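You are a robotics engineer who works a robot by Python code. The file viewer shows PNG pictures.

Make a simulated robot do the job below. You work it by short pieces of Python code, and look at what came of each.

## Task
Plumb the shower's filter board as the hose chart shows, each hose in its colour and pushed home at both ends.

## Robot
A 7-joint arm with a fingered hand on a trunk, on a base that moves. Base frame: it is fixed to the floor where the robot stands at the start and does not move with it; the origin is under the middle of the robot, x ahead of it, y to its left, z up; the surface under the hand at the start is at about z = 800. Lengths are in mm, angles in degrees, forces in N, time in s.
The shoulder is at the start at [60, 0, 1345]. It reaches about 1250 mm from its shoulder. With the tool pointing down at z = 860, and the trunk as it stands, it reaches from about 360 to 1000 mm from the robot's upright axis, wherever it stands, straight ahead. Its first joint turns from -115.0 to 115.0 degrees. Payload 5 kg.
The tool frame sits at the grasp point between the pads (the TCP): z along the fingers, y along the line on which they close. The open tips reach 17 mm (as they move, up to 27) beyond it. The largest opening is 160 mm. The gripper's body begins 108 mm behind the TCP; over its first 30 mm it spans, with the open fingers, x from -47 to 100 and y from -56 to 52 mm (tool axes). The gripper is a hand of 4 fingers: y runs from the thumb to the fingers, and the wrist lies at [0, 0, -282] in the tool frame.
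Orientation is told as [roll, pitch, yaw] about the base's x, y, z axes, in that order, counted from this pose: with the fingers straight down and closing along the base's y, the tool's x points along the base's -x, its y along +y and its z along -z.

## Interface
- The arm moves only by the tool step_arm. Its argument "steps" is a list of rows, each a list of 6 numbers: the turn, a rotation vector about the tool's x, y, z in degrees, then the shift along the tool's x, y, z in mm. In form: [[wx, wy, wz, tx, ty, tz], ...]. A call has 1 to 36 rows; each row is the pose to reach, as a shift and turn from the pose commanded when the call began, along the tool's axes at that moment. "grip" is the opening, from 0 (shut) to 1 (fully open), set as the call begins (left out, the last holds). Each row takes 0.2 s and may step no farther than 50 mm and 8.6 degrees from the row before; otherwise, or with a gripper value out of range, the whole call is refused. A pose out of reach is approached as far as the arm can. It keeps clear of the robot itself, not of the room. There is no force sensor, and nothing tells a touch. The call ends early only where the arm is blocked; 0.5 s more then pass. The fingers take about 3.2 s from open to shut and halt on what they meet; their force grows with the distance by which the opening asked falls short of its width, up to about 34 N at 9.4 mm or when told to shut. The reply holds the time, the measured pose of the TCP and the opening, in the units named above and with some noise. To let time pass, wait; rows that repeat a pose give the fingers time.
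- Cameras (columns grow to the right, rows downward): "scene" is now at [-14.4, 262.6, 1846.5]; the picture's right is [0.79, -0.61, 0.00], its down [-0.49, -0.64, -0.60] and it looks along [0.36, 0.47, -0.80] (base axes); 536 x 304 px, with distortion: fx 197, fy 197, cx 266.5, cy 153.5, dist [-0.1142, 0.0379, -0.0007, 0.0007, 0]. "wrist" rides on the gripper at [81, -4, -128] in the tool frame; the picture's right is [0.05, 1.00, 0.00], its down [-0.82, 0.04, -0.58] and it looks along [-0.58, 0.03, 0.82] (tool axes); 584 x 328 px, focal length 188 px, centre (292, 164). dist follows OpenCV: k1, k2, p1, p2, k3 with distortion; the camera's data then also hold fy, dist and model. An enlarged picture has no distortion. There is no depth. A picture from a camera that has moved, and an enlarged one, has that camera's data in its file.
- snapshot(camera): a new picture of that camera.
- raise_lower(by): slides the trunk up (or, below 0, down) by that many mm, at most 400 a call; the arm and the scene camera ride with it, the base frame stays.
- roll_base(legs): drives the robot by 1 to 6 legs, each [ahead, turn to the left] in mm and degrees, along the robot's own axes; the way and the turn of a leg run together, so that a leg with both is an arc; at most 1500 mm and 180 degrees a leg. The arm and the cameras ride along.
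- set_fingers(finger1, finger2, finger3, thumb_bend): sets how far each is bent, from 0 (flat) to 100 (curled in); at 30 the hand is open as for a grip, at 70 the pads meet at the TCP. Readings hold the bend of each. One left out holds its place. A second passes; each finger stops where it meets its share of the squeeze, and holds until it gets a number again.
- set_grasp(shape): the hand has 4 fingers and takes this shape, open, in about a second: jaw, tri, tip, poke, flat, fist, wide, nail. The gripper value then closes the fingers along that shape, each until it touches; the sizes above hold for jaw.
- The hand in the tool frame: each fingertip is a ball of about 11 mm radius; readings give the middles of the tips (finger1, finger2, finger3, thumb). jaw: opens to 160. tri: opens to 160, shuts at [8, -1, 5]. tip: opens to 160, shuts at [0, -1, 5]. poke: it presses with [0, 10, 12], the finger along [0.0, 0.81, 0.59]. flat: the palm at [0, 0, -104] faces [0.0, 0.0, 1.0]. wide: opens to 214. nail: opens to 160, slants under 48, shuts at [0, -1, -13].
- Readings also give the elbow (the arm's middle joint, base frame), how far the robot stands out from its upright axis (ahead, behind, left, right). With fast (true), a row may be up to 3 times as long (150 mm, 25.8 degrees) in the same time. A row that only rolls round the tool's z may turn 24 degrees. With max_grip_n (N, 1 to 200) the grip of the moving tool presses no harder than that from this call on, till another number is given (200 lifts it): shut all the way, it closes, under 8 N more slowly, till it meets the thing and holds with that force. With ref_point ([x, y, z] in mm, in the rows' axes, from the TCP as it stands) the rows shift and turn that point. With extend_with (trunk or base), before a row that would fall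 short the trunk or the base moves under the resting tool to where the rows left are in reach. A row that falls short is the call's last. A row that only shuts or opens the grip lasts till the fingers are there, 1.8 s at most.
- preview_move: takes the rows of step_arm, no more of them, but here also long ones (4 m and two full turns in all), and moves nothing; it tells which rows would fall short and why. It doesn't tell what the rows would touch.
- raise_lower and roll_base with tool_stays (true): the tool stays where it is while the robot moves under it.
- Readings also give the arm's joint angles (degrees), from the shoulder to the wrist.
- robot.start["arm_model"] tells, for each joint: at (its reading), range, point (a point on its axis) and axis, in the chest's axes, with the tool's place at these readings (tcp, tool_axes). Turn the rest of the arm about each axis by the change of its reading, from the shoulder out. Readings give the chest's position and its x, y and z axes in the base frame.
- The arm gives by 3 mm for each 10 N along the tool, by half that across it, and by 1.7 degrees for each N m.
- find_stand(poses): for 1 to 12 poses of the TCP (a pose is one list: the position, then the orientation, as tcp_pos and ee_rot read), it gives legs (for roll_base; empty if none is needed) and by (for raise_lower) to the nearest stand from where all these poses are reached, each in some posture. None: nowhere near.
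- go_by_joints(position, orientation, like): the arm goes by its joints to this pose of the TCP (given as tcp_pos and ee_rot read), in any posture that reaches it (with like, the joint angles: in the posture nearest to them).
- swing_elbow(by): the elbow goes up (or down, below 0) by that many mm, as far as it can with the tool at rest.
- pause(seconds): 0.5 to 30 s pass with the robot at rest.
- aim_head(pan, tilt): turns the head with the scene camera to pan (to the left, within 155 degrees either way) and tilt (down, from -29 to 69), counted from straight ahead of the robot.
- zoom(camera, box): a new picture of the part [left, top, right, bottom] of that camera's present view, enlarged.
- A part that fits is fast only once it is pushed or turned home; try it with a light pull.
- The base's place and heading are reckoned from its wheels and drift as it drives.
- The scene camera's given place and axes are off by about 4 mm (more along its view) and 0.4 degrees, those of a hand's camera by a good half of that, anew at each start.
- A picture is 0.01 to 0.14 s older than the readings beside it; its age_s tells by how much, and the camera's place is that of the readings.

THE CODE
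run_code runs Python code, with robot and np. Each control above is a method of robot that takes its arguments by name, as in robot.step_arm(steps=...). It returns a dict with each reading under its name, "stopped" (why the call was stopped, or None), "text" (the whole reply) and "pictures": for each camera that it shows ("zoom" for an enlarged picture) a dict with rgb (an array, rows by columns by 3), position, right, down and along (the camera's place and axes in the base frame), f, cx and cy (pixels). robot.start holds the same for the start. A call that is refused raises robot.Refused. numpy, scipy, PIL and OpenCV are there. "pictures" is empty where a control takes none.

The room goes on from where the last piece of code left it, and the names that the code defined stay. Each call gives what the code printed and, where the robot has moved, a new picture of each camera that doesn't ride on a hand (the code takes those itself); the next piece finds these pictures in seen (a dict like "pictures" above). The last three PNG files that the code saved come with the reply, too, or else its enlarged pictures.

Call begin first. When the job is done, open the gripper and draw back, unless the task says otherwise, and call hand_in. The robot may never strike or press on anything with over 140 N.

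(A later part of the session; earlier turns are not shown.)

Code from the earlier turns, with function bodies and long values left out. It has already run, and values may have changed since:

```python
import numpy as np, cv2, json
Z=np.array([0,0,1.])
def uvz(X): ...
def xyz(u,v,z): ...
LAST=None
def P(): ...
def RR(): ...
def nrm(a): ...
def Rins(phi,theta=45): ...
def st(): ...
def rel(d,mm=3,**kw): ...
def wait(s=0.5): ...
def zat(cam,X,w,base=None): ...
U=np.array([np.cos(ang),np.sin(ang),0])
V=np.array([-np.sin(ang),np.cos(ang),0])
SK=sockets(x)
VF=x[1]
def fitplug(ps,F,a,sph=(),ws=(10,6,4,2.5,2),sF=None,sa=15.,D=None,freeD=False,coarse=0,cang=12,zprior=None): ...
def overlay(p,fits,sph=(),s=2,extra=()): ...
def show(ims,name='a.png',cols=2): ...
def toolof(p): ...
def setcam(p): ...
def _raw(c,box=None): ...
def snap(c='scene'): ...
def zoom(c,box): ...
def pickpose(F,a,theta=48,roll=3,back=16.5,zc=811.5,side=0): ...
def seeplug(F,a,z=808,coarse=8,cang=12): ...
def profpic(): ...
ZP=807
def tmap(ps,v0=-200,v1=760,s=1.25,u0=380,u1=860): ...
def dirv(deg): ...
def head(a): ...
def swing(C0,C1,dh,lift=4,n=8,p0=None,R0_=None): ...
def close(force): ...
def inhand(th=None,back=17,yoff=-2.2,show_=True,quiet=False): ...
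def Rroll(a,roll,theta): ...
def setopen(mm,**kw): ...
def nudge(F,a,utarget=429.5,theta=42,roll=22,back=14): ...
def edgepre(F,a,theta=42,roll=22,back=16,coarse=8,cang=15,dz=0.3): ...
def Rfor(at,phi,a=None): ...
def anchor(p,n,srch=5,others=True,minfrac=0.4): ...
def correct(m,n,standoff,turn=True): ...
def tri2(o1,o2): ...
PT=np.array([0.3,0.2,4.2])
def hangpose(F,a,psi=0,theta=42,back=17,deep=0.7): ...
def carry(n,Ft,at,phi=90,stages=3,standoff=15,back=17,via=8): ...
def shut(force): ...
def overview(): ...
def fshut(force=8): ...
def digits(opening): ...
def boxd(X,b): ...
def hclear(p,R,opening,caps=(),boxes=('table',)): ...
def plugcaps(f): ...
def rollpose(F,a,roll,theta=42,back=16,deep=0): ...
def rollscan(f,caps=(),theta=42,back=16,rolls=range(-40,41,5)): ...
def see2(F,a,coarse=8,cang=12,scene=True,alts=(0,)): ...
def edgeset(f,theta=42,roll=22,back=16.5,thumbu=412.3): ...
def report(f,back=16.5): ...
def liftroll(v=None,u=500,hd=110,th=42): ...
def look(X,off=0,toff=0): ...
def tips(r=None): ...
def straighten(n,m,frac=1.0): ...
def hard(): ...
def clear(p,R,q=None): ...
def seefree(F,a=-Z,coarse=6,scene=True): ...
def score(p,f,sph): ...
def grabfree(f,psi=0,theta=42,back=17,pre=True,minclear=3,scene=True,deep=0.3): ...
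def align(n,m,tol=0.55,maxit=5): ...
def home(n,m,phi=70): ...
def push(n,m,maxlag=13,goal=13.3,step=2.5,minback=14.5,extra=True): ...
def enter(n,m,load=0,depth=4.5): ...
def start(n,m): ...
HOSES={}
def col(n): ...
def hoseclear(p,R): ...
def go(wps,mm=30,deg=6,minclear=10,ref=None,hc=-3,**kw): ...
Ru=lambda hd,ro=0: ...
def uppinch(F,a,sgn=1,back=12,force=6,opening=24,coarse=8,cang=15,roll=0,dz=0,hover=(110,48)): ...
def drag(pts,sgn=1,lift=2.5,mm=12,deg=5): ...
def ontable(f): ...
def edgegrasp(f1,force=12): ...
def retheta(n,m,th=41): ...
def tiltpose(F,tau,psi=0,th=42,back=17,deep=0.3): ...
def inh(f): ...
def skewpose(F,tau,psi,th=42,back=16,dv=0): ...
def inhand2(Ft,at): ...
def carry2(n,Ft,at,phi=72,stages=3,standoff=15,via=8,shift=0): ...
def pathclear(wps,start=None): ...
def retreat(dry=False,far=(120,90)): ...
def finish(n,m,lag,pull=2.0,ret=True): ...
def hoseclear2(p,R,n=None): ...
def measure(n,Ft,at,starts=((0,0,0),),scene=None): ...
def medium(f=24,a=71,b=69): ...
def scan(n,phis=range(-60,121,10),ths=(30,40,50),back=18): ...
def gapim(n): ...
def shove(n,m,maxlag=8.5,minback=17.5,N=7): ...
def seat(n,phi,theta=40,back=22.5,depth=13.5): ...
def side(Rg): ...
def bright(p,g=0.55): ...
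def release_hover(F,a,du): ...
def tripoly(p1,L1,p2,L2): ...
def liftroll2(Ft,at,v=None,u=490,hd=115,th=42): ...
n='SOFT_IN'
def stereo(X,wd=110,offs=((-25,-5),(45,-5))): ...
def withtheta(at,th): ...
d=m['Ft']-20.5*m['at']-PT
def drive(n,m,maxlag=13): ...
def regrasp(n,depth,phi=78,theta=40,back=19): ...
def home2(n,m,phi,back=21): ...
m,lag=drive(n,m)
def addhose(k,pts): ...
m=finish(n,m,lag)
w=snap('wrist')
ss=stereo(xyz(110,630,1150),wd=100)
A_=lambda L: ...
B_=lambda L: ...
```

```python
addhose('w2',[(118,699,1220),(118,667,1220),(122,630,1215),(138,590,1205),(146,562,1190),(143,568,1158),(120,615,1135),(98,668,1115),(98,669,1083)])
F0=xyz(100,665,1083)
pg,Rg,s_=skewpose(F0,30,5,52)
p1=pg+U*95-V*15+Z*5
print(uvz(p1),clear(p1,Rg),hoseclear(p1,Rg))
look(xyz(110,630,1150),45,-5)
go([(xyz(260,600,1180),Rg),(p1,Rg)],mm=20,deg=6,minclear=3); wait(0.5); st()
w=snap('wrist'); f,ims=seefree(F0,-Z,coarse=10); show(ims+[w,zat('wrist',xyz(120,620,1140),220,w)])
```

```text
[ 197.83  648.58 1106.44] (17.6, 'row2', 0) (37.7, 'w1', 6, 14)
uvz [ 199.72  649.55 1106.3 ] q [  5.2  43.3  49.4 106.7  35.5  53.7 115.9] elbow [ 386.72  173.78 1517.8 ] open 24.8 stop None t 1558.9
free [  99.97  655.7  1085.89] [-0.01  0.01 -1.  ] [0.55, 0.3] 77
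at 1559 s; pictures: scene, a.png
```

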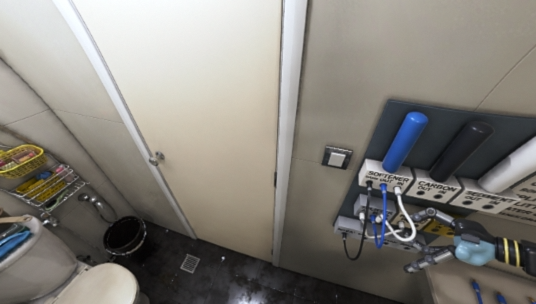

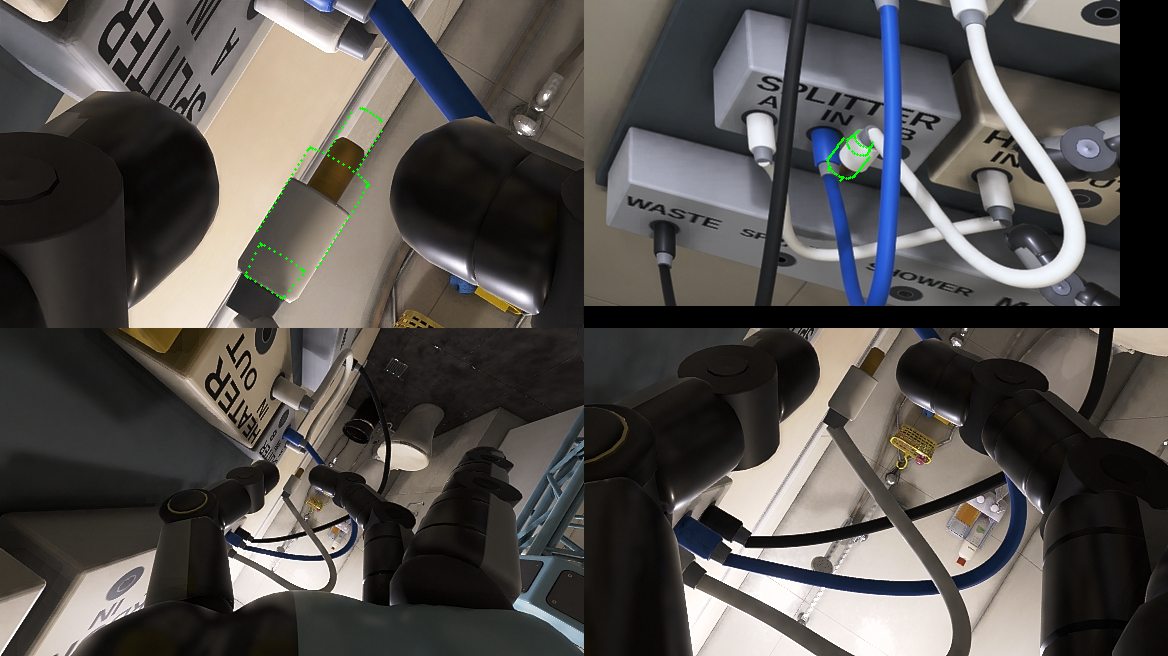

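```python
f,ims=seefree(xyz(101,656,1097),-Z,coarse=5); show(ims)
F0=f['F'].copy(); J=uvz(F0+32*Z)
addhose('w2',[(118,699,1220),(118,667,1220),(122,630,1215),(138,590,1205),(146,562,1190),(143,568,1160),(122,612,1143),tuple(J)])
for tau in (0,8,15,22,30):
  for psi in (-5,5,15):
    row=[]
    for th in (42,50,58):
        pg,Rg,s_=skewpose(F0,tau,psi,th); row.append((th,clear(pg,Rg),hoseclear(pg,Rg)))
    print(tau,psi,row)
```

```text
free [ 102.93  655.41 1094.09] [ 0.  0. -1.] [0.89, 0.72] 139
0 -5 [(42, (-22.7, 'row1', 21), (-8.1, 'w2', 6, 9)), (50, (-26.8, 'row1', 24), (-4.1, 'w2', 6, 8)), (58, (-32.7, 'row1', 24), (-1.9, 'w2', 6, 8))]
0 5 [(42, (-6.5, 'row1', 21), (-11.9, 'w2', 6, 9)), (50, (-5.4, 'row1', 21), (-7.6, 'w2', 6, 9)), (58, (-2.1, 'row1', 21), (-2.7, 'w2', 6, 9))]
0 15 [(42, (7.5, 'row2', 2), (-13.1, 'w2', 5, 10)), (50, (6.0, 'row2', 2), (-16.3, 'w2', 5, 10)), (58, (4.3, 'row2', 2), (-9.1, 'b1', 3, 16))]
8 -5 [(42, (-8.1, 'row1', 21), (-3.6, 'w2', 6, 9)), (50, (-11.2, 'row1', 21), (-8.1, 'w2', 5, 17)), (58, (-11.8, 'row1', 21), (-6.4, 'w2', 5, 17))]
8 5 [(42, (1.7, 'row1', 5), (-11.5, 'w2', 5, 10)), (50, (7.0, 'row1', 21), (-3.9, 'w2', 5, 17)), (58, (6.1, 'row2', 2), (-13.8, 'w2', 5, 17))]
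8 15 [(42, (9.6, 'row2', 0), (-11.3, 'b1', 3, 16)), (50, (9.6, 'row2', 0), (-16.2, 'b1', 3, 16)), (58, (8.5, 'row2', 2), (-11.9, 'b1', 4, 16))]
15 -5 [(42, (-4.2, 'row1', 5), (-7.8, 'w2', 5, 17)), (50, (-0.0, 'row1', 21), (-16.6, 'w2', 5, 17)), (58, (-2.7, 'row1', 21), (-7.6, 'w2', 5, 17))]
15 5 [(42, (4.3, 'row1', 5), (-8.1, 'b1', 4, 16)), (50, (9.7, 'row1', 5), (-4.4, 'w2', 5, 17)), (58, (10.2, 'row2', 0), (-8.3, 'w2', 5, 17))]
15 15 [(42, (10.7, 'row2', 0), (-9.9, 'b1', 4, 16)), (50, (10.7, 'row2', 0), (-13.8, 'b1', 4, 16)), (58, (10.7, 'row2', 0), (-10.9, 'b1', 4, 16))]
22 -5 [(42, (1.3, 'row1', 5), (-2.7, 'w2', 5, 17)), (50, (2.9, 'row1', 5), (-5.1, 'w2', 5, 17)), (58, (6.8, 'row1', 21), (0.2, 'w2', 5, 17))]
22 5 [(42, (9.3, 'row1', 4), (-7.1, 'b1', 4, 16)), (50, (11.9, 'row2', 0), (-4.4, 'w2', 4, 26)), (58, (11.9, 'row2', 0), (1.8, 'w2', 6, 0))]
22 15 [(42, (12.0, 'row2', 13), (-7.5, 'w2', 3, 21)), (50, (11.9, 'row2', 13), (-13.7, 'w2', 4, 26)), (58, (11.9, 'row2', 13), (-8.7, 'b1', 4, 16))]
30 -5 [(42, (4.4, 'row1', 4), (-10.9, 'w2', 4, 26)), (50, (7.3, 'row1', 4), (-0.3, 'w2', 6, 0)), (58, (9.6, 'row2', 22), (-0.3, 'w2', 6, 0))]
30 5 [(42, (9.8, 'row1', 4), (-14.8, 'w2', 4, 26)), (50, (12.5, 'row2', 13), (-9.4, 'w2', 5, 26)), (58, (13.1, 'row2', 13), (-0.4, 'w2', 6, 0))]
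30 15 [(42, (12.0, 'row2', 13), (-9.9, 'w2', 3, 21)), (50, (12.2, 'row2', 13), (-13.2, 'w2', 5, 26)), (58, (12.6, 'row2', 13), (-7.3, 'b1', 4, 16))]
at 1559 s; pictures: a.png
```

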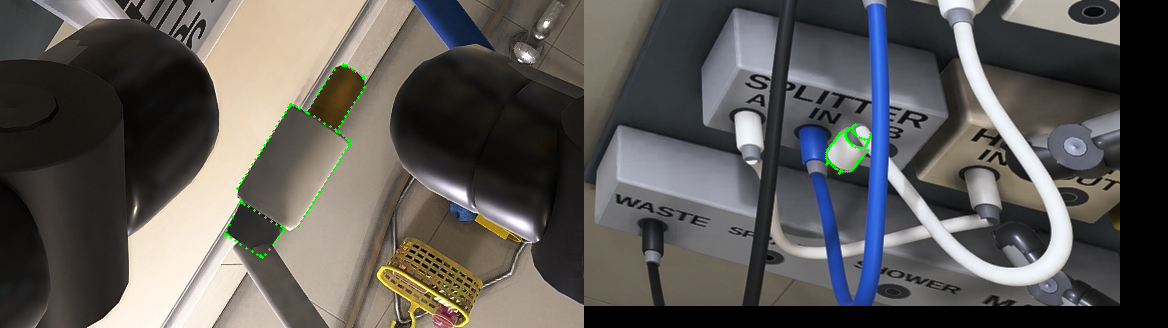

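```python
def approach_free(F0,tau,psi,th,op=25,hc=-8):
    setopen(op,max_grip_n=10)
    pg,Rg,s_=skewpose(F0,tau,psi,th)
    go([(pg+s_*70-V*4,Rg),(pg+s_*24,Rg)],mm=8,deg=3,minclear=0,hc=hc); wait(0.5)
    f,ims=seefree(F0,-Z,coarse=5)
    for k in range(3):
        if f['sc'][0]<0.6: show(ims); raise Exception('fit')
        pg,Rg,s_=skewpose(f['F'],tau,psi,th); go([(pg,Rg)],mm=4,deg=3,minclear=-2,hc=-15); wait(0.5)
        f,ims=seefree(f['F'],-Z,coarse=5); Ft,at,b,off=inh(f)
        if np.hypot(off[0],off[2])<1.2 and 14.5<b<18 and f['sc'][0]>=0.6: break
    return f,ims
f,ims=approach_free(F0,21,2,52); show(ims+[snap('wrist'),zat('scene',xyz(130,620,1150),120)])
```

```text
free [ 102.78  655.14 1095.7 ] [-0.  0. -1.] [0.74, 0.76] 139
free [ 102.8   655.11 1095.01] [ 0.  0. -1.] [0.7, 0.76] 124
  rel: theta 52.7 yaw 21.0 back 16.1 off [-0.34 -0.43  0.71]
at 1566 s; pictures: scene, a.png
```

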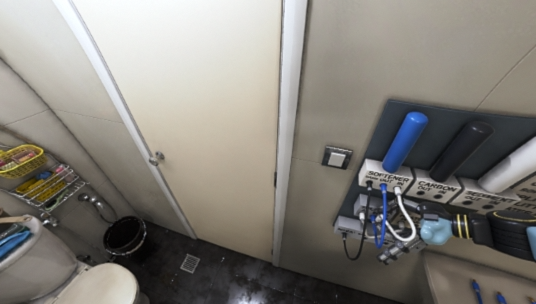

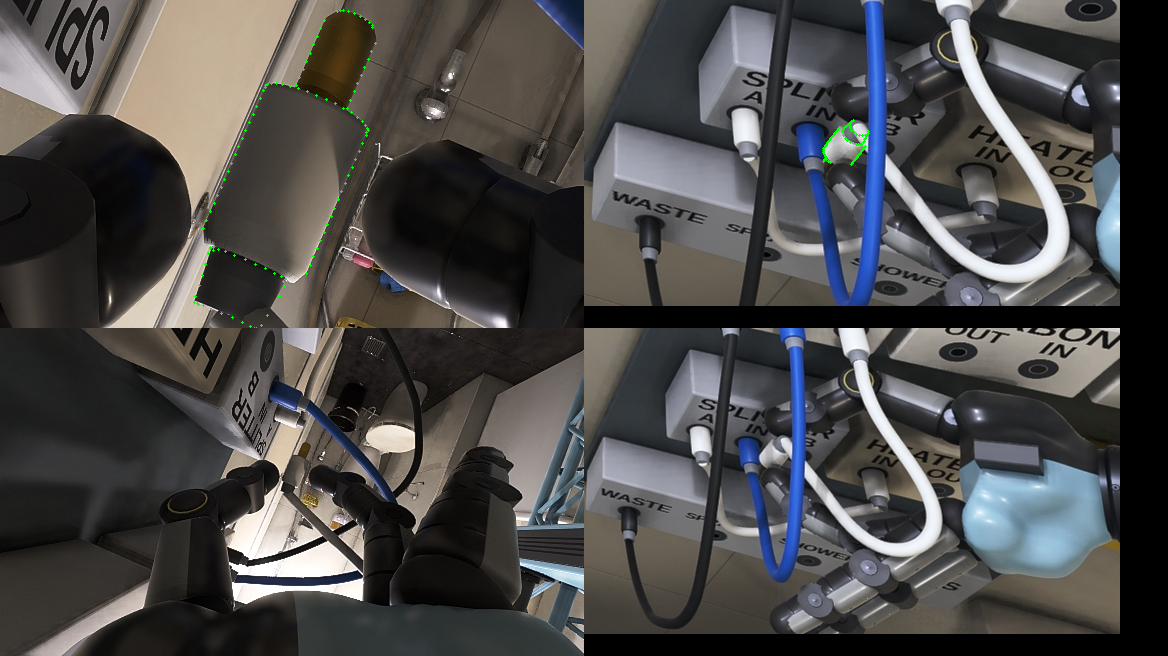

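```python
def mkat(th,yaw): t=np.radians(th); y_=np.radians(yaw); return np.array([np.sin(t)*np.cos(y_),np.sin(y_),np.cos(t)*np.cos(y_)])
def inhand3(th,back,yaws=(4,10,16),yoffs=(0,2.5)):
    w=snap('wrist'); p=zat('wrist',P()+RR()@(PT+9*nrm([1,0,1])),98,w); sph=tips(); best=None
    T=np.array(LAST['fingertips']); yc=(T[1,1]+T[3,1])/2+0.6
    for yw in yaws:
        at=mkat(th,yw); Ft=PT+back*at+[0,yc,0]
        f=fitplug([p],P()+RR()@Ft,RR()@at,sph,ws=(6,4,2.5,2),coarse=3,cang=6,sF=3,sa=10); f['sc']=score(p,f,sph)
        if best is None or f['sc']>best['sc']: best=f
    f=best; Ft,at,b,off=inh(f); print('   sc %.2f'%f['sc']); return Ft,at,overlay(p,[f],sph,s=1),f['sc']
rel(-Z*1.5,mm=1.5); fshut(10); Ft,at,im,sc=inhand3(52,16,(8,14,20))
n='CARB_OUT'
for ph in (40,50,60,70,80,90):
    Rg=Rfor(at,ph); p=SK[n]+V*6-Rg@(Ft+14*at); print(ph,clear(p,Rg),hoseclear(p,Rg))
show([im])
```

```text
gap 36.2 [[30.0, 124.4, -14.9], [0.5, 20.0, 6.1], [-29.9, 125.2, -14.8], [0.2, -16.2, 4.4]]
  rel: theta 54.8 yaw 8.2 back 17.4 off [-2.29  2.95  2.51]
   sc 0.93
40 (-4.4, 'row1', 19) (31.8, 'w2', 0, 11)
50 (7.4, 'row1', 19) (35.5, 'w2', 0, 11)
60 (9.5, 'row1', 14) (40.1, 'w2', 0, 11)
70 (-0.9, 'row2', 18) (39.8, 'w1', 6, 15)
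80 (-12.3, 'row2', 18) (28.1, 'w1', 6, 15)
90 (-17.5, 'row2', 18) (28.5, 'w1', 6, 15)
at 1569 s; pictures: scene, a.png
```

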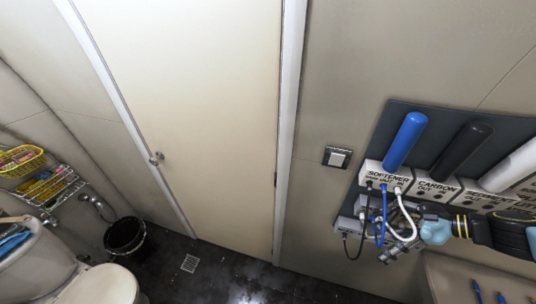

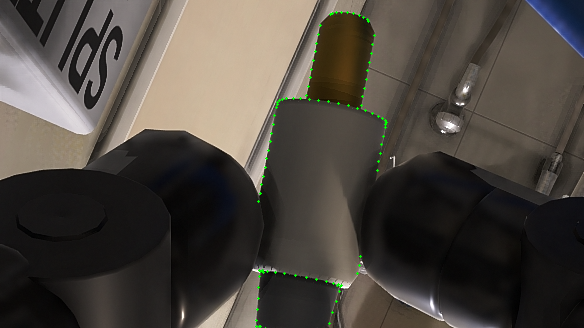

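```python
d=(PT-Ft)@at; off=Ft+d*at-PT
setopen(25,max_grip_n=10); wait(0.5); f,ims=seefree(f['F'],-Z,coarse=4,scene=False); Ft,at,b,off=inh(f)
rel(RR()@(off*[1,0,1]*1.0)+Z*(15.5-b),mm=1.5); wait(0.5); f,ims=seefree(f['F'],-Z,coarse=4,scene=False); Ft,at,b,off=inh(f)
fshut(10); Ft,at,im,sc=inhand3(52,16,(8,14,20)); show(ims+[im])
```

```text
free [ 101.57  655.08 1095.25] [ 0.01  0.   -1.  ] [0.98] 84
  rel: theta 53.4 yaw 21.0 back 15.1 off [-1.04 -0.15  1.5 ]
free [ 101.61  655.34 1094.68] [ 0.01  0.   -1.  ] [0.85] 92
  rel: theta 53.4 yaw 21.0 back 14.6 off [ 0.28 -0.27 -0.2 ]
gap 34.8 [[30.0, 124.4, -14.9], [0.5, 21.1, 5.8], [-29.9, 125.2, -14.8], [0.0, -13.7, 4.4]]
  rel: theta 54.4 yaw 7.2 back 16.8 off [-0.68  4.65 -0.06]
   sc 0.97
at 1576 s; pictures: scene, a.png
```

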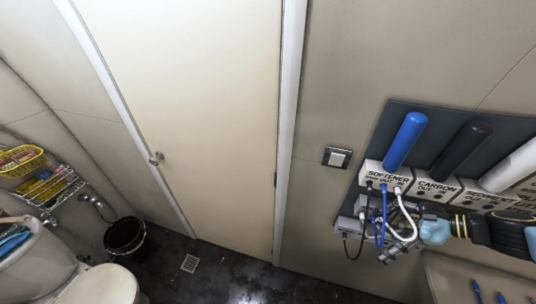

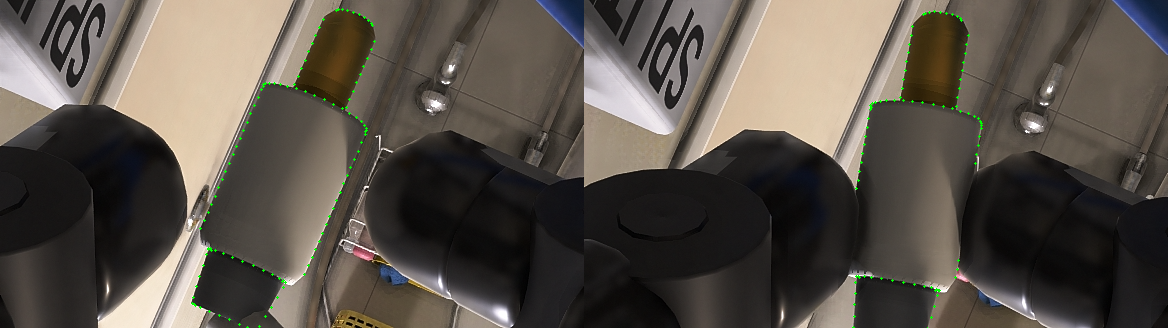

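```python
addhose('w2',[(118,699,1220),(118,667,1220),(120,640,1217)])
go([(P()+U*55-V*18,RR())],mm=8,minclear=3); Ft,at,im,sc=inhand2(Ft,at)
Ft,at,ims=carry2(n,Ft,at,58,stages=3,shift=20,via=5); st()
m=measure(n,Ft,at,scene=True); show([ims[-1]]+m['ims']+[zat('scene',xyz(150,620,1170),120)])
```

```text
rel: theta 54.6 yaw 7.2 back 16.8 off [-0.71  4.65 -0.02]
   sc 0.94
  rel: theta 54.9 yaw 4.8 back 16.9 off [-0.51  4.53  0.06]
   sc 0.95
  rel: theta 55.0 yaw 4.6 back 17.0 off [-0.69  4.62  0.34]
   sc 0.97
  rel: theta 54.9 yaw 4.4 back 17.0 off [-0.73  4.65  0.42]
   sc 0.95
uvz [ 188.77  648.03 1227.3 ] q [ 25.1  47.   77.7 114.   31.   38.5  56.3] elbow [ 427.62   58.03 1509.4 ] open 128.8 stop None t 1586.9
tip [  0.47 -16.98   0.42] tilt u -0.3 z -0.1 sc 0.96/0.54 Ft [13.64  6.07 13.74] th 54.8
at 1587 s; pictures: scene, a.png
```

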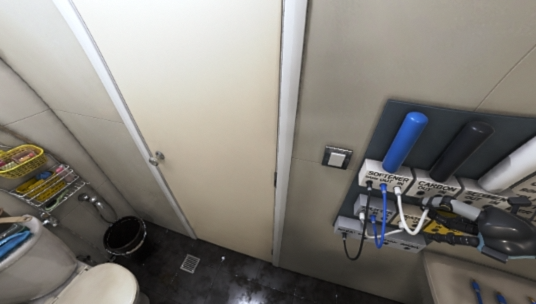

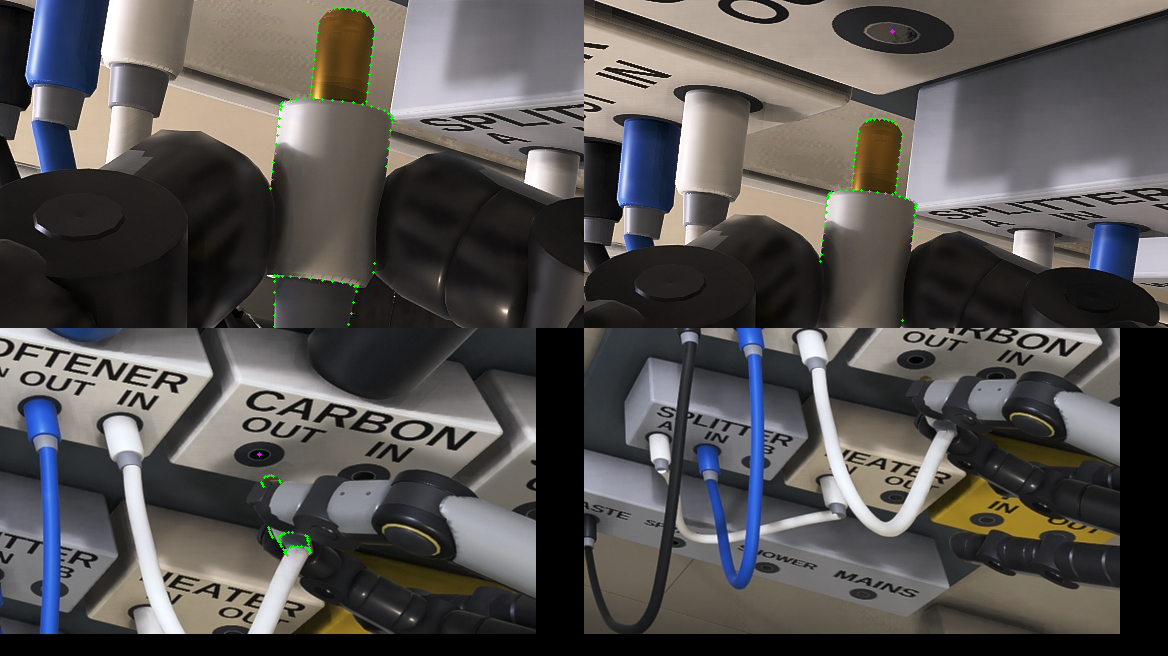

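```python
m=start(n,m)
if m['e'][1]<4.2: rel(V*(5-m['e'][1]),mm=1); m=measure(n,m['Ft'],m['at'])
m=retheta(n,m,42)
m,lag=push(n,m,maxlag=3.5,goal=8,step=2,minback=17); show(m['ims']+[zat('scene',xyz(150,620,1170),120)]); print(lag)
```

```text
tip [-0.84 -2.58  0.74] tilt u -0.0 z 0.2 sc 0.92/-1.00 Ft [13.67  6.09 13.59] th 54.5  
tip [-0.7  -1.78 -1.1 ] tilt u 0.3 z 0.3 sc 0.97/-1.00 Ft [13.51  6.14 14.09] th 55.0  
tip [-0.26 -1.72  0.03] tilt u 0.3 z 0.4 sc 0.96/-1.00 Ft [13.48  6.13 14.11] th 55.0  
tip [-0.68  3.17 -0.35] tilt u -3.0 z -1.9 sc 0.88/-1.00 Ft [12.78  6.07 14.52] th 51.0  
tip [-0.82  3.77 -0.45] tilt u -2.8 z -3.0 sc 0.89/-1.00 Ft [12.56  6.44 14.38] th 50.5  
tip [-1.01  4.65 -0.42] tilt u -2.4 z -2.2 sc 0.79/-1.00 Ft [ 9.85  6.4  16.45] th 39.0  
tip [-0.77  4.67 -0.23] tilt u -3.9 z -2.4 sc 0.81/-1.00 Ft [ 9.62  6.07 15.19] th 37.7  
   cmd 2.0 lag 0.7 pinch-face 24.0
tip [-1.01  6.09 -0.39] tilt u -2.1 z 1.5 sc 0.89/-1.00 Ft [10.03  5.45 14.82] th 41.3  
   cmd 4.0 lag 1.9 pinch-face 23.2
tip [-1.39  8.2  -0.58] tilt u -1.0 z 0.4 sc 0.84/-1.00 Ft [ 9.75  5.93 15.08] th 41.6  
   cmd 6.0 lag 1.0 pinch-face 20.3
1.0462896910053132
at 1600 s; pictures: scene, a.png
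```

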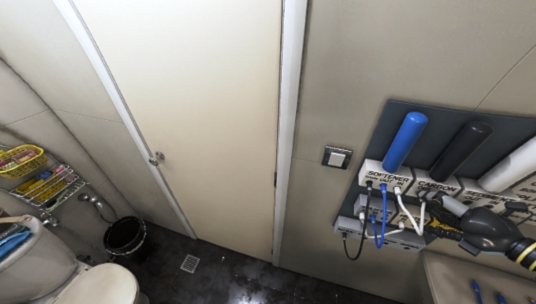

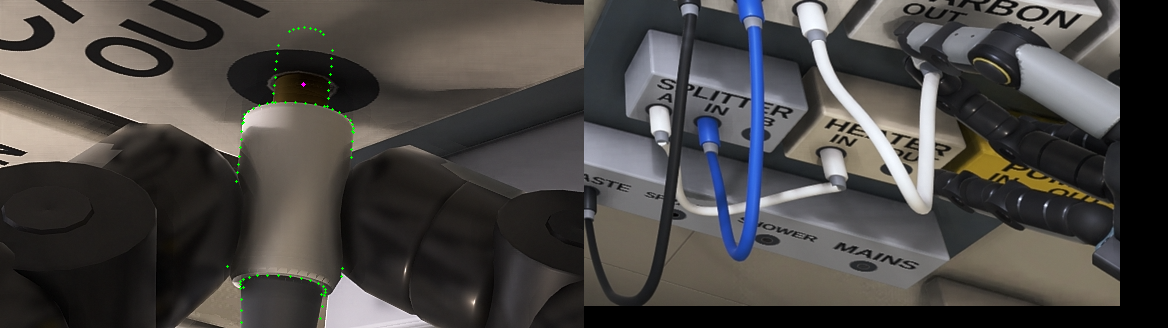

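```python
rel(-V*0.8,mm=1)
m,lag=home2(n,m,58); show(m['ims']+[gapim(n),zat('scene',xyz(150,620,1170),120)]); print(lag)
```

```text
tip [-0.46  7.72 -0.07] tilt u -0.9 z 0.2 sc 0.90/-1.00 Ft [13.82  0.77 21.42] th 39.4  
pinch off [0.19 0.8  0.99]
tip [-0.15  7.41  0.15] tilt u -1.2 z -0.1 sc 0.88/-1.00 Ft [12.72  0.3  19.8 ] th 39.1  
hard gap 31.2 [[31.3, 125.7, -15.6], [0.0, 15.5, 4.8], [-30.3, 126.6, -15.7], [0.4, -15.7, 2.8]]
tip [-0.55  7.63 -0.18] tilt u -2.4 z 1.3 sc 0.93/-1.00 Ft [12.53  0.54 18.73] th 38.6  
tip [-0.35  7.36 -0.02] tilt u -2.8 z 1.1 sc 0.92/-1.00 Ft [12.64  0.63 17.91] th 38.2  
   cmd 2.3 lag 2.0 pinch-face 24.7
tip [-0.46  8.27 -0.04] tilt u -2.3 z 1.4 sc 0.87/-1.00 Ft [12.33  0.82 18.3 ] th 38.9  
   cmd 4.6 lag 3.4 pinch-face 23.8
tip [-0.73  9.28 -0.14] tilt u -1.9 z 1.2 sc 0.84/-1.00 Ft [12.42  1.07 17.86] th 39.2  
   cmd 6.9 lag 5.0 pinch-face 23.1
tip [-1.   10.2  -0.33] tilt u -1.8 z 0.4 sc 0.89/-1.00 Ft [12.23  1.35 17.92] th 38.9  
   cmd 9.2 lag 6.2 pinch-face 22.0
tip [-0.37 13.41  0.13] tilt u -0.5 z 1.1 sc 0.94/-1.00 Ft [12.16  1.43 18.67] th 40.3  
   cmd 11.5 lag 5.7 pinch-face 19.2
tip [-1.12 14.51 -0.38] tilt u -0.5 z 0.4 sc 0.88/-1.00 Ft [11.98  1.65 18.46] th 40.0  
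   cmd 13.8 lag 6.1 pinch-face 17.3
tip [-1.12 14.59 -0.51] tilt u -0.1 z 0.0 sc 0.87/-1.00 Ft [11.87  1.91 18.16] th 40.2  
   cmd 16.1 lag 8.0 pinch-face 16.9
8.014278176226163
at 1617 s; pictures: scene, a.png
```

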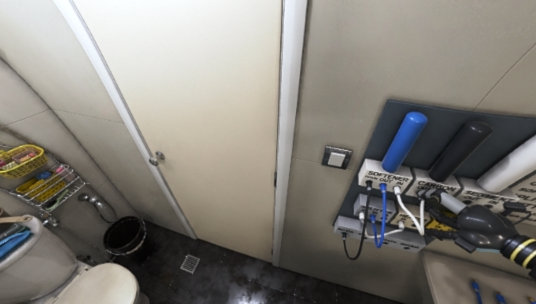

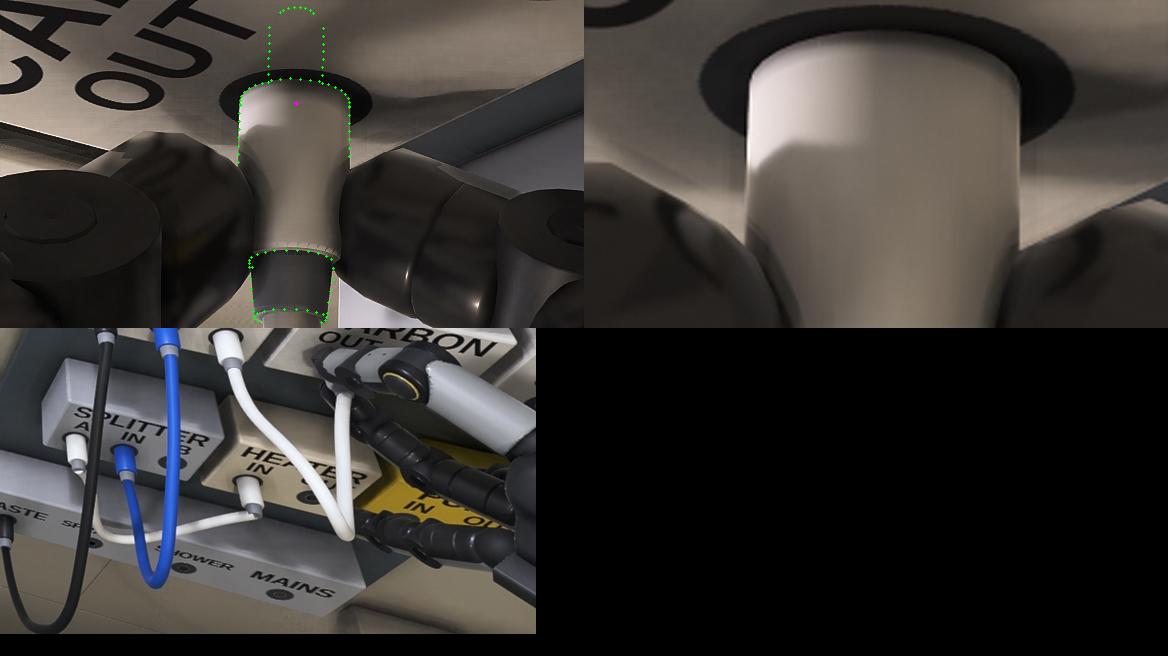

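```python
addhose('w2',[(118,699,1220),(118,667,1220),(125,635,1212),(160,595,1185),(185,575,1160),(190,610,1190),(188,667,1220),(188,699,1220)])
m=finish(n,m,lag); st()
w=snap('wrist'); s=zat('scene',xyz(150,620,1170),110); pw=zat('wrist',xyz(160,620,1190),230,w); show([m['ims'][0],w,s,pw])
```

```text
tip [-0.55 14.19 -0.06] tilt u -0.2 z 0.7 sc 0.81/-1.00 Ft [12.69  1.41 18.67] th 40.1  
tip [-0.92 14.33 -0.47] tilt u 0.1 z 0.3 sc 0.75/-1.00 Ft [13.1   2.57 17.85] th 40.3  
DEPTH pulled 14.2 released 14.3
retreat clearance 2.1 [[34.0, -24.0, 15.0], [68.0, -60.0, 42.0], [102.0, -90.0, 63.0]]
uvz [ 288.87  587.31 1285.2 ] q [ 45.6  45.8  88.3 119.4  35.4  33.8  55.9] elbow [ 401.91  -67.74 1524.5 ] open 25.4 stop None t 1625.4
at 1626 s; pictures: scene, a.png
```

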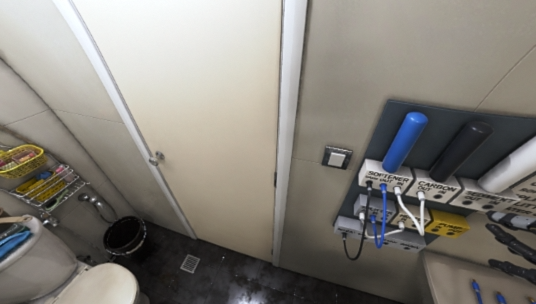

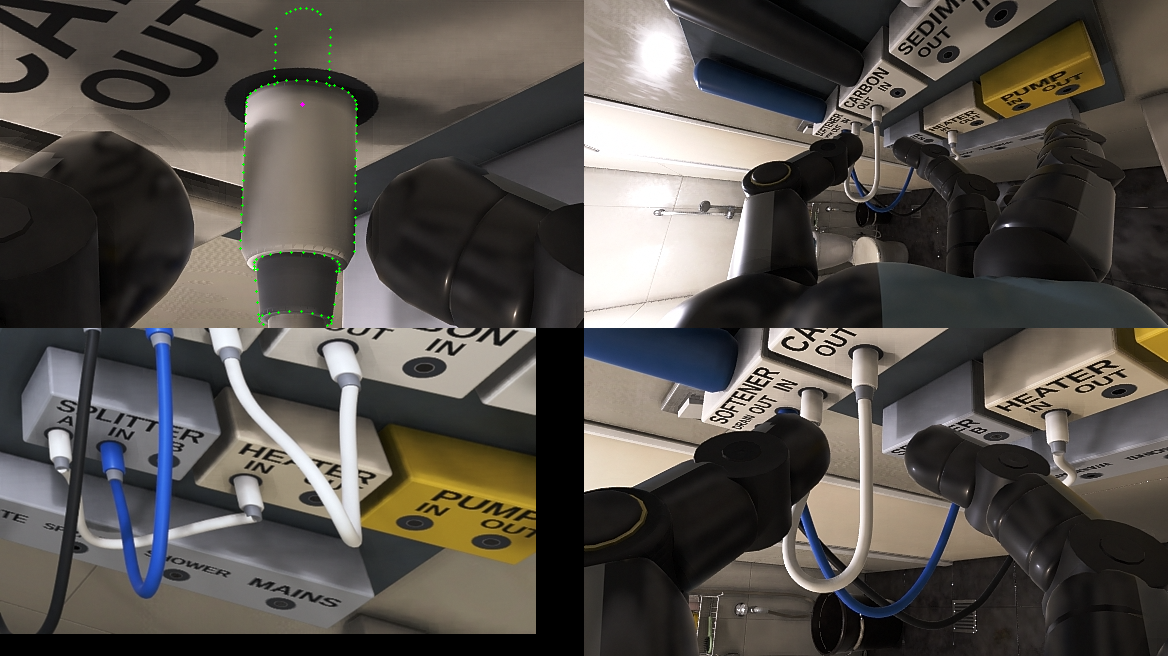

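```python
L=tripoly(pw,B_([(864,440),(865,500),(860,555),(845,578),(822,586),(800,574),(790,540),(797,510)]),s,A_([(349,390),(348,430),(350,480),(353,520),(356,540),(345,530),(325,495),(300,455),(270,425),(243,393),(234,368)]))
go([(xyz(380,480,1200),Rroll(dirv(110),-40,60))],mm=30,deg=7)
w,s=overview(); show([tmap(s,v0=100)],cols=1)
```

```text
[ 143.33  662.09 1190.07] [0.03 0.03]
[ 176.76  608.11 1209.91] [0.08 0.08]
[ 170.78  575.05 1208.14] [0.02 0.02]
[ 164.95  561.06 1214.52] [0.03 0.03]
[ 156.08  555.9  1225.04] [0.01 0.01]
[ 151.77  562.33 1238.15] [0.05 0.05]
[ 135.19  584.59 1238.46] [0.1 0.1]
[ 129.74  606.18 1232.52] [0.05 0.05]
at 1633 s; pictures: scene, a.png
```

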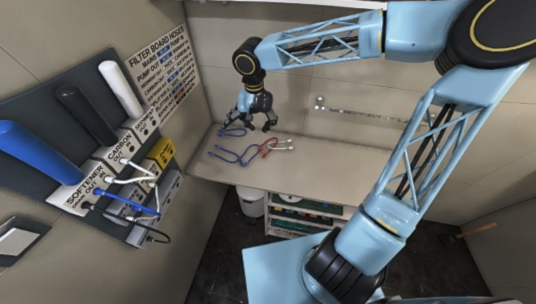

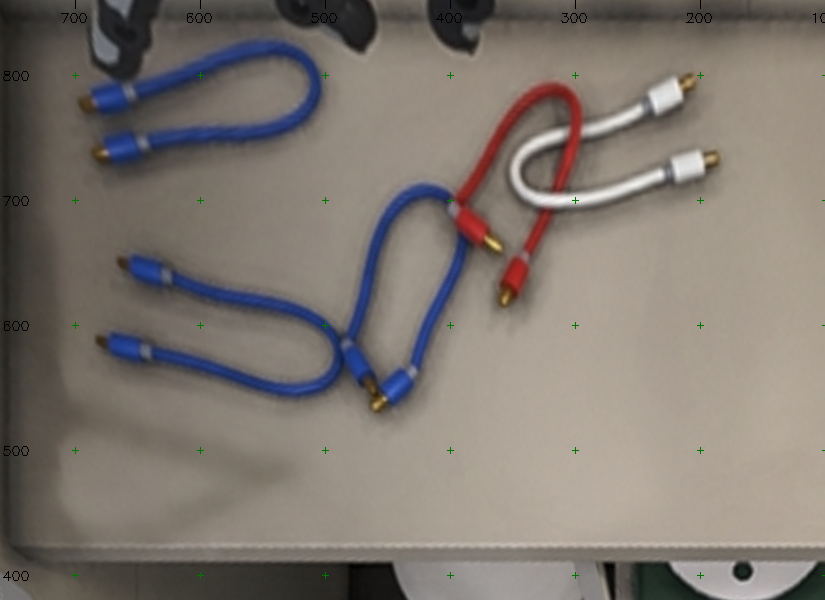

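```python
addhose('w2',[(118,699,1220),(118,667,1220),(128,606,1230),(140,575,1236),(156,556,1225),(172,575,1208),(180,610,1210),(188,667,1220),(188,699,1220)])
ims=uppinch(xyz(586,670,ZP),dirv(80),sgn=-1,hover=(90,48),dz=0.5); show(ims)
```

```text
plug [582.17 667.56 808.49] head 77.3 pitch -0.1 sc 0.91
uvz [580.11 656.13 817.9 ] q [  5.6  81.4  67.5  72.6 -74.2  71.6 -80.5] elbow [ 513.31  218.79 1232.6 ] open 25.8 stop None t 1640.5
gap 33.8 [[29.3, 124.1, -14.9], [-0.5, 12.1, 4.4], [-30.9, 124.6, -15.0], [0.1, -21.7, 5.0]]
at 1644 s; pictures: scene, a.png
```

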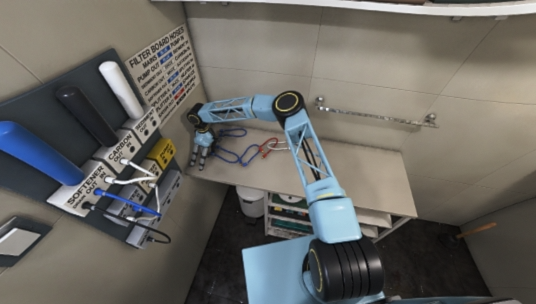

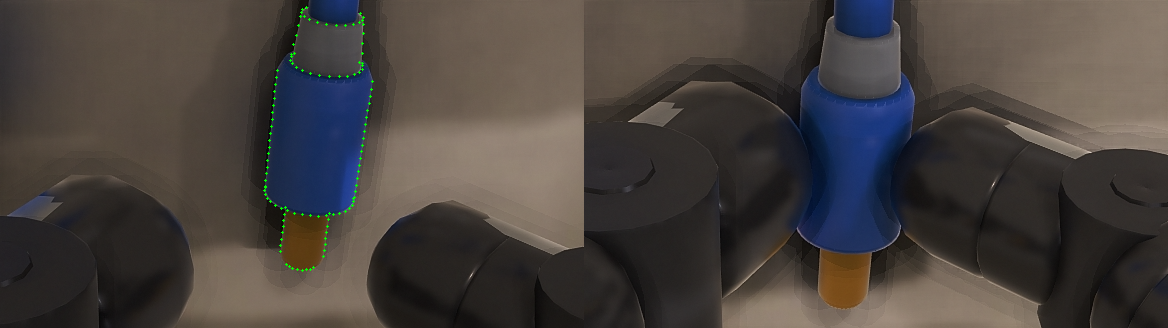

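```python
drag([(540,655,92),(490,640,108),(450,625,115),(428.5,640,114)],sgn=-1,lift=3)
def heldplug(hd):
    w=snap('wrist'); p=zat('wrist',P()+RR()@np.array([0,0,9]),110,w); sph=tips(); T=np.array(LAST['fingertips'])
    a=dirv(hd); f=fitplug([p],P()+RR()@np.array([0,(T[1,1]+T[3,1])/2+0.6,11])+11*a,a,sph,coarse=4,cang=6); print(uvz(f['F']),head(f['a']),score(p,f,sph),uvz(f['a']))
    return f,[overlay(p,[f],sph,s=1),w]
f,ims=heldplug(114); look(xyz(480,600,800)); show(ims+[zat('scene',xyz(480,600,800),110)])
```

```text
gap 33.2
uvz [424.56 636.02 820.5 ] q [  6.5  78.1  69.2  94.1 -79.1  68.7 -96.9] elbow [ 514.15  210.17 1262.5 ] open 136.5 stop None t 1647.9
[423.24 648.91 808.63] 114.24954995998124 0.8 [-0.41  0.91  0.01]
at 1650 s; pictures: scene, a.png
```

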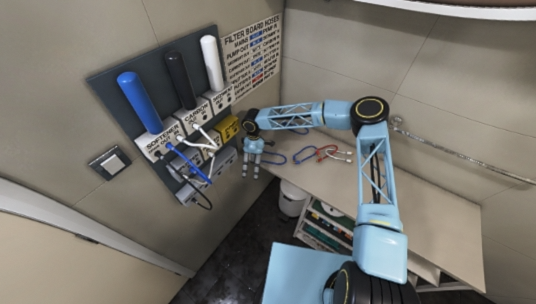

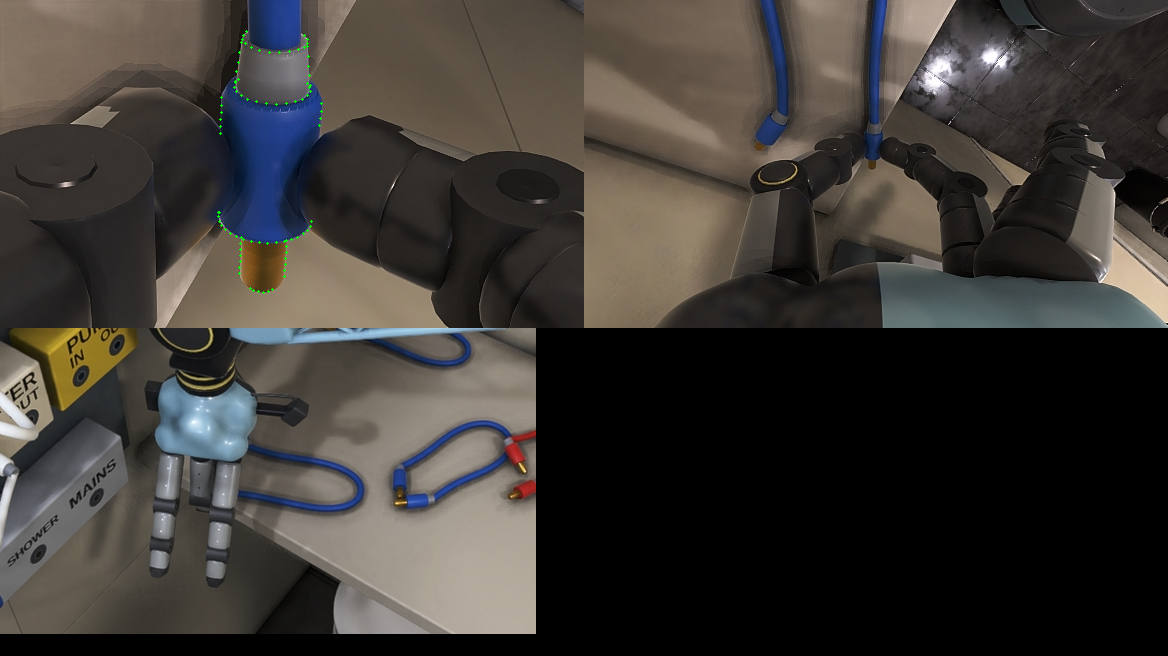

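```python
def release_hover(F,a,du,dz=1.2):
    rel(U*du-Z*dz,mm=2); F=F+U*du; F[2]=ZP; a=nrm(a*[1,1,0])
    setopen(24,max_grip_n=8); rel(Z*30,mm=8)
    pg,Rg,s_=rollpose(F,a,22)
    go([(P()+Z*60-V*20,RR()),(pg+s_*70+Z*20,Rg),(pg+s_*45,Rg)],mm=25,deg=8,minclear=3); st()
    f1,ims=see2(F,a); return f1,ims
f1,ims=release_hover(f['F'].copy(),f['a'],1.2); show(list(ims)+[snap('wrist')])
```

```text
uvz [417.06 622.59 851.1 ] q [ 18.2  63.7  46.6 119.4 -30.7 -15.3  20.2] elbow [ 511.08  101.86 1368.9 ] open 24.6 stop None t 1659.5
plug [423.97 648.33 808.21] head 115.5 pitch -0.2 154 159
at 1660 s; pictures: scene, a.png
```

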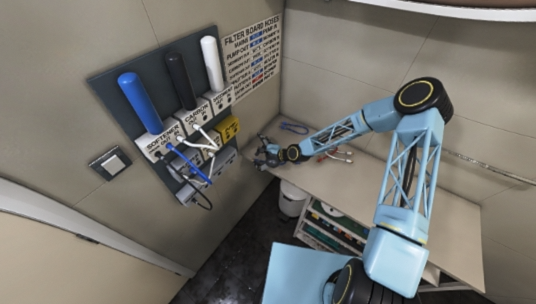

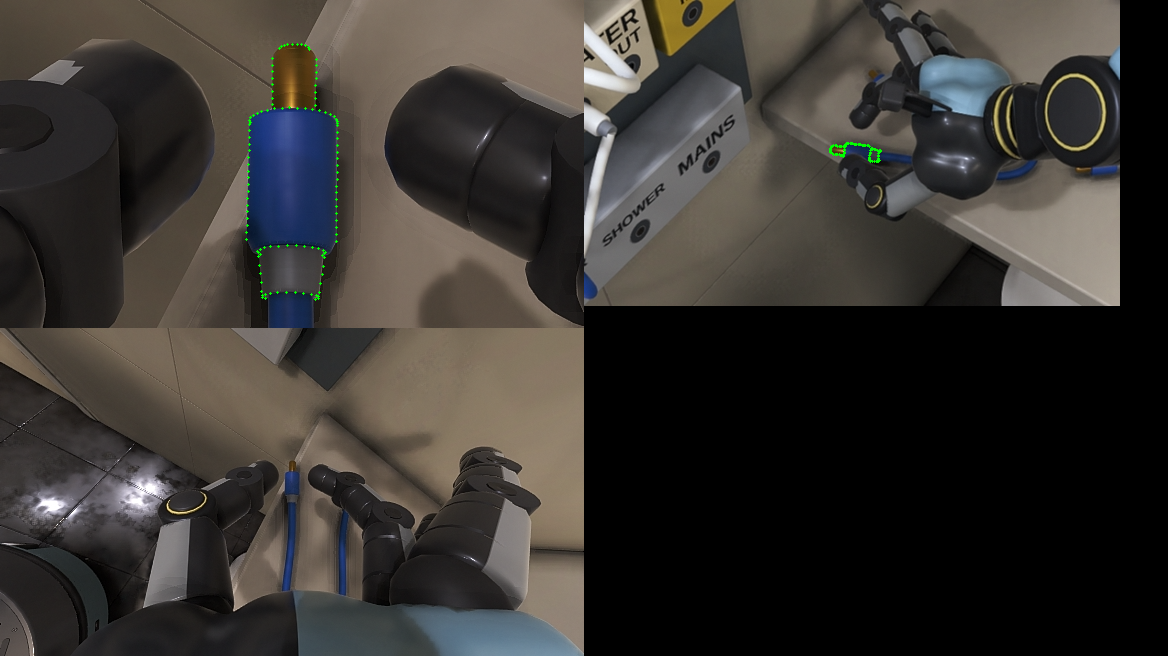

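```python
def edge2(f1,back=15.5,hd=None,force=12):
    f1=ontable(f1); a1=nrm(f1['a']*[1,1,0]); c=f1['F']-back*a1; a=a1 if hd is None else dirv(hd); c[2]=ZP+0.3
    pg,Rg,s_=rollpose(c+back*a,a,22,42,back); y0=np.cross(a,Z); tu=(pg+Rg@np.array([0,-19.5,4]))@U; print('thumb u %.1f'%tu)
    if tu>415.5: raise Exception('too far inboard')
    setopen(26,max_grip_n=8); pg=pg-y0*np.clip(tu-412.5,0,2)
    go([(pg+s_*22,Rg)],minclear=-20); go([(pg,Rg)],mm=4,minclear=-20)
    f2,ims=see2(f1['F'],f1['a'],coarse=6,scene=False); Ft,at,b,off=inh(f2); report(ontable(f2))
    if np.hypot(off[0],off[2])>2.5: show(list(ims)); raise Exception('off')
    fshut(force); rel(Z*6,mm=3); Ft,at,im0,sc=inhand3(np.degrees(np.arctan2(at[0],at[2])),b,yaws=(np.degrees(np.arcsin(at[1])),0))
    d=(PT-Ft)@at; off=Ft+d*at-PT
    return Ft,at,np.hypot(off[0],off[2]),[ims[0],im0]
Ft,at,off,ims=edge2(f1); show(ims)
```

```text
thumb u 414.6
plug [423.7  649.13 807.81] head 115.6 pitch -0.1 78 87
  rel: theta 41.9 yaw -0.2 back 16.5 off [ 1.1   2.2  -0.97]
theta 41.9 yaw -0.2 back 16.8 off [ 0.43  2.25 -0.37] hand clear (np.float64(-1.4177264998496413), 12)
gap 35.8 [[29.3, 124.1, -14.9], [-1.1, 19.3, 5.7], [-30.9, 124.6, -15.0], [-0.8, -16.5, 3.5]]
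  rel: theta 44.0 yaw -2.7 back 17.1 off [0.02 3.29 0.19]
   sc 0.88
at 1667 s; pictures: scene, a.png
```

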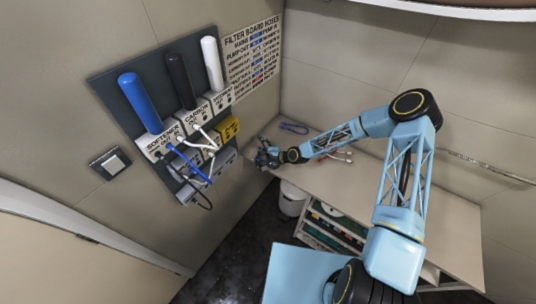

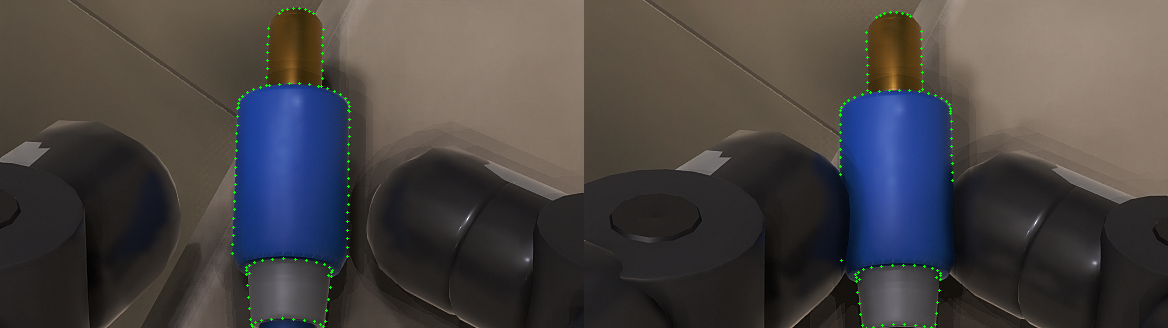

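```python
rel(Z*20+U*8-V*10,mm=5)
Ft,at,ims=liftroll2(Ft,at,v=580); n='SPL_B'
for ph in (40,50,60,70,80,90,100,110):
    Rg=Rfor(at,ph); p=SK[n]+V*8-Rg@(Ft+14*at); print(ph,clear(p,Rg),hoseclear(p,Rg))
scan(n,range(30,120,10),(35,40,45),back=18)
show([ims[-1],zat('scene',xyz(480,550,980),150),snap('wrist')])
```

```text
rel: theta 47.8 yaw -4.6 back 16.5 off [ 0.87  4.48 -0.43]
   sc 0.81
  rel: theta 65.3 yaw -4.8 back 16.4 off [ 1.41  6.   -1.87]
   sc 0.93
  rel: theta 72.6 yaw -6.3 back 16.6 off [ 2.39  6.27 -5.34]
   sc 0.84
Traceback (most recent call last):
  File "code214", line 2, in <module>
    Ft,at,ims=liftroll2(Ft,at,v=580); n='SPL_B'
              ~~~~~~~~~^^^^^^^^^^^^^
  File "code185", line 6, in liftroll2
    if sc<0.55 or np.hypot(off[0],off[2])>3.2: show(ims+[snap('wrist')]); raise Exception('slipping')
                                                                          ^^^^^^^^^^^^^^^^^^^^^^^^^^^
Exception: slipping
at 1678 s; pictures: scene, a.png
```

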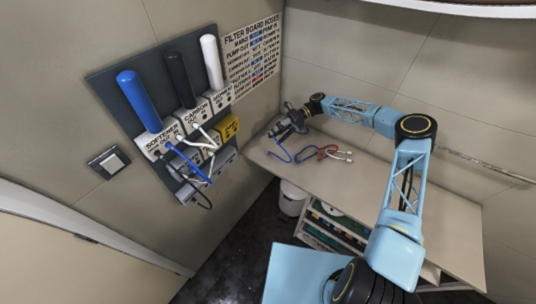

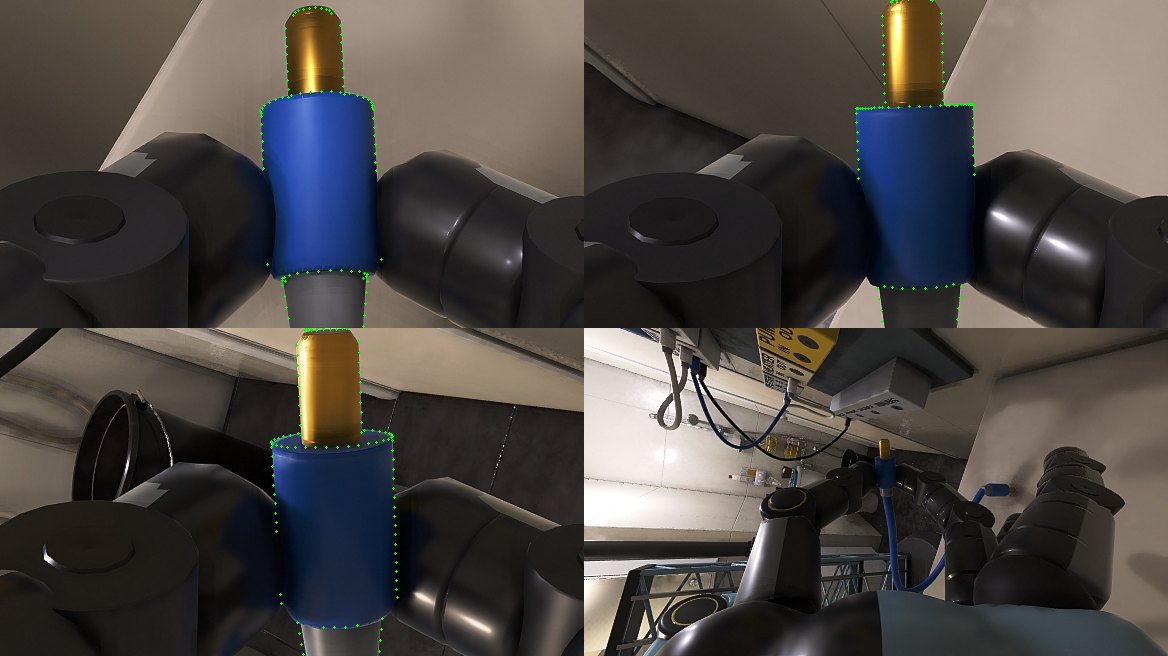

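```python
a=dirv(115)
go([(xyz(480,575,925),Rroll(a,-25,50)),(xyz(462,585,860),Rroll(a,0,58)),(xyz(452,598,822),Rroll(a,3,58))],mm=25,deg=7,minclear=-15)
w=snap('wrist'); print(LAST['fingertips'][1::2]); show([w,zat('wrist',P()+RR()@(PT+9*nrm([1,0,1])),98,w),zat('scene',xyz(480,570,820),100)])
```

```text
[[-0.1, 14.1, 5.1], [0.1, -6.1, 0.6]]
at 1685 s; pictures: scene, a.png
```

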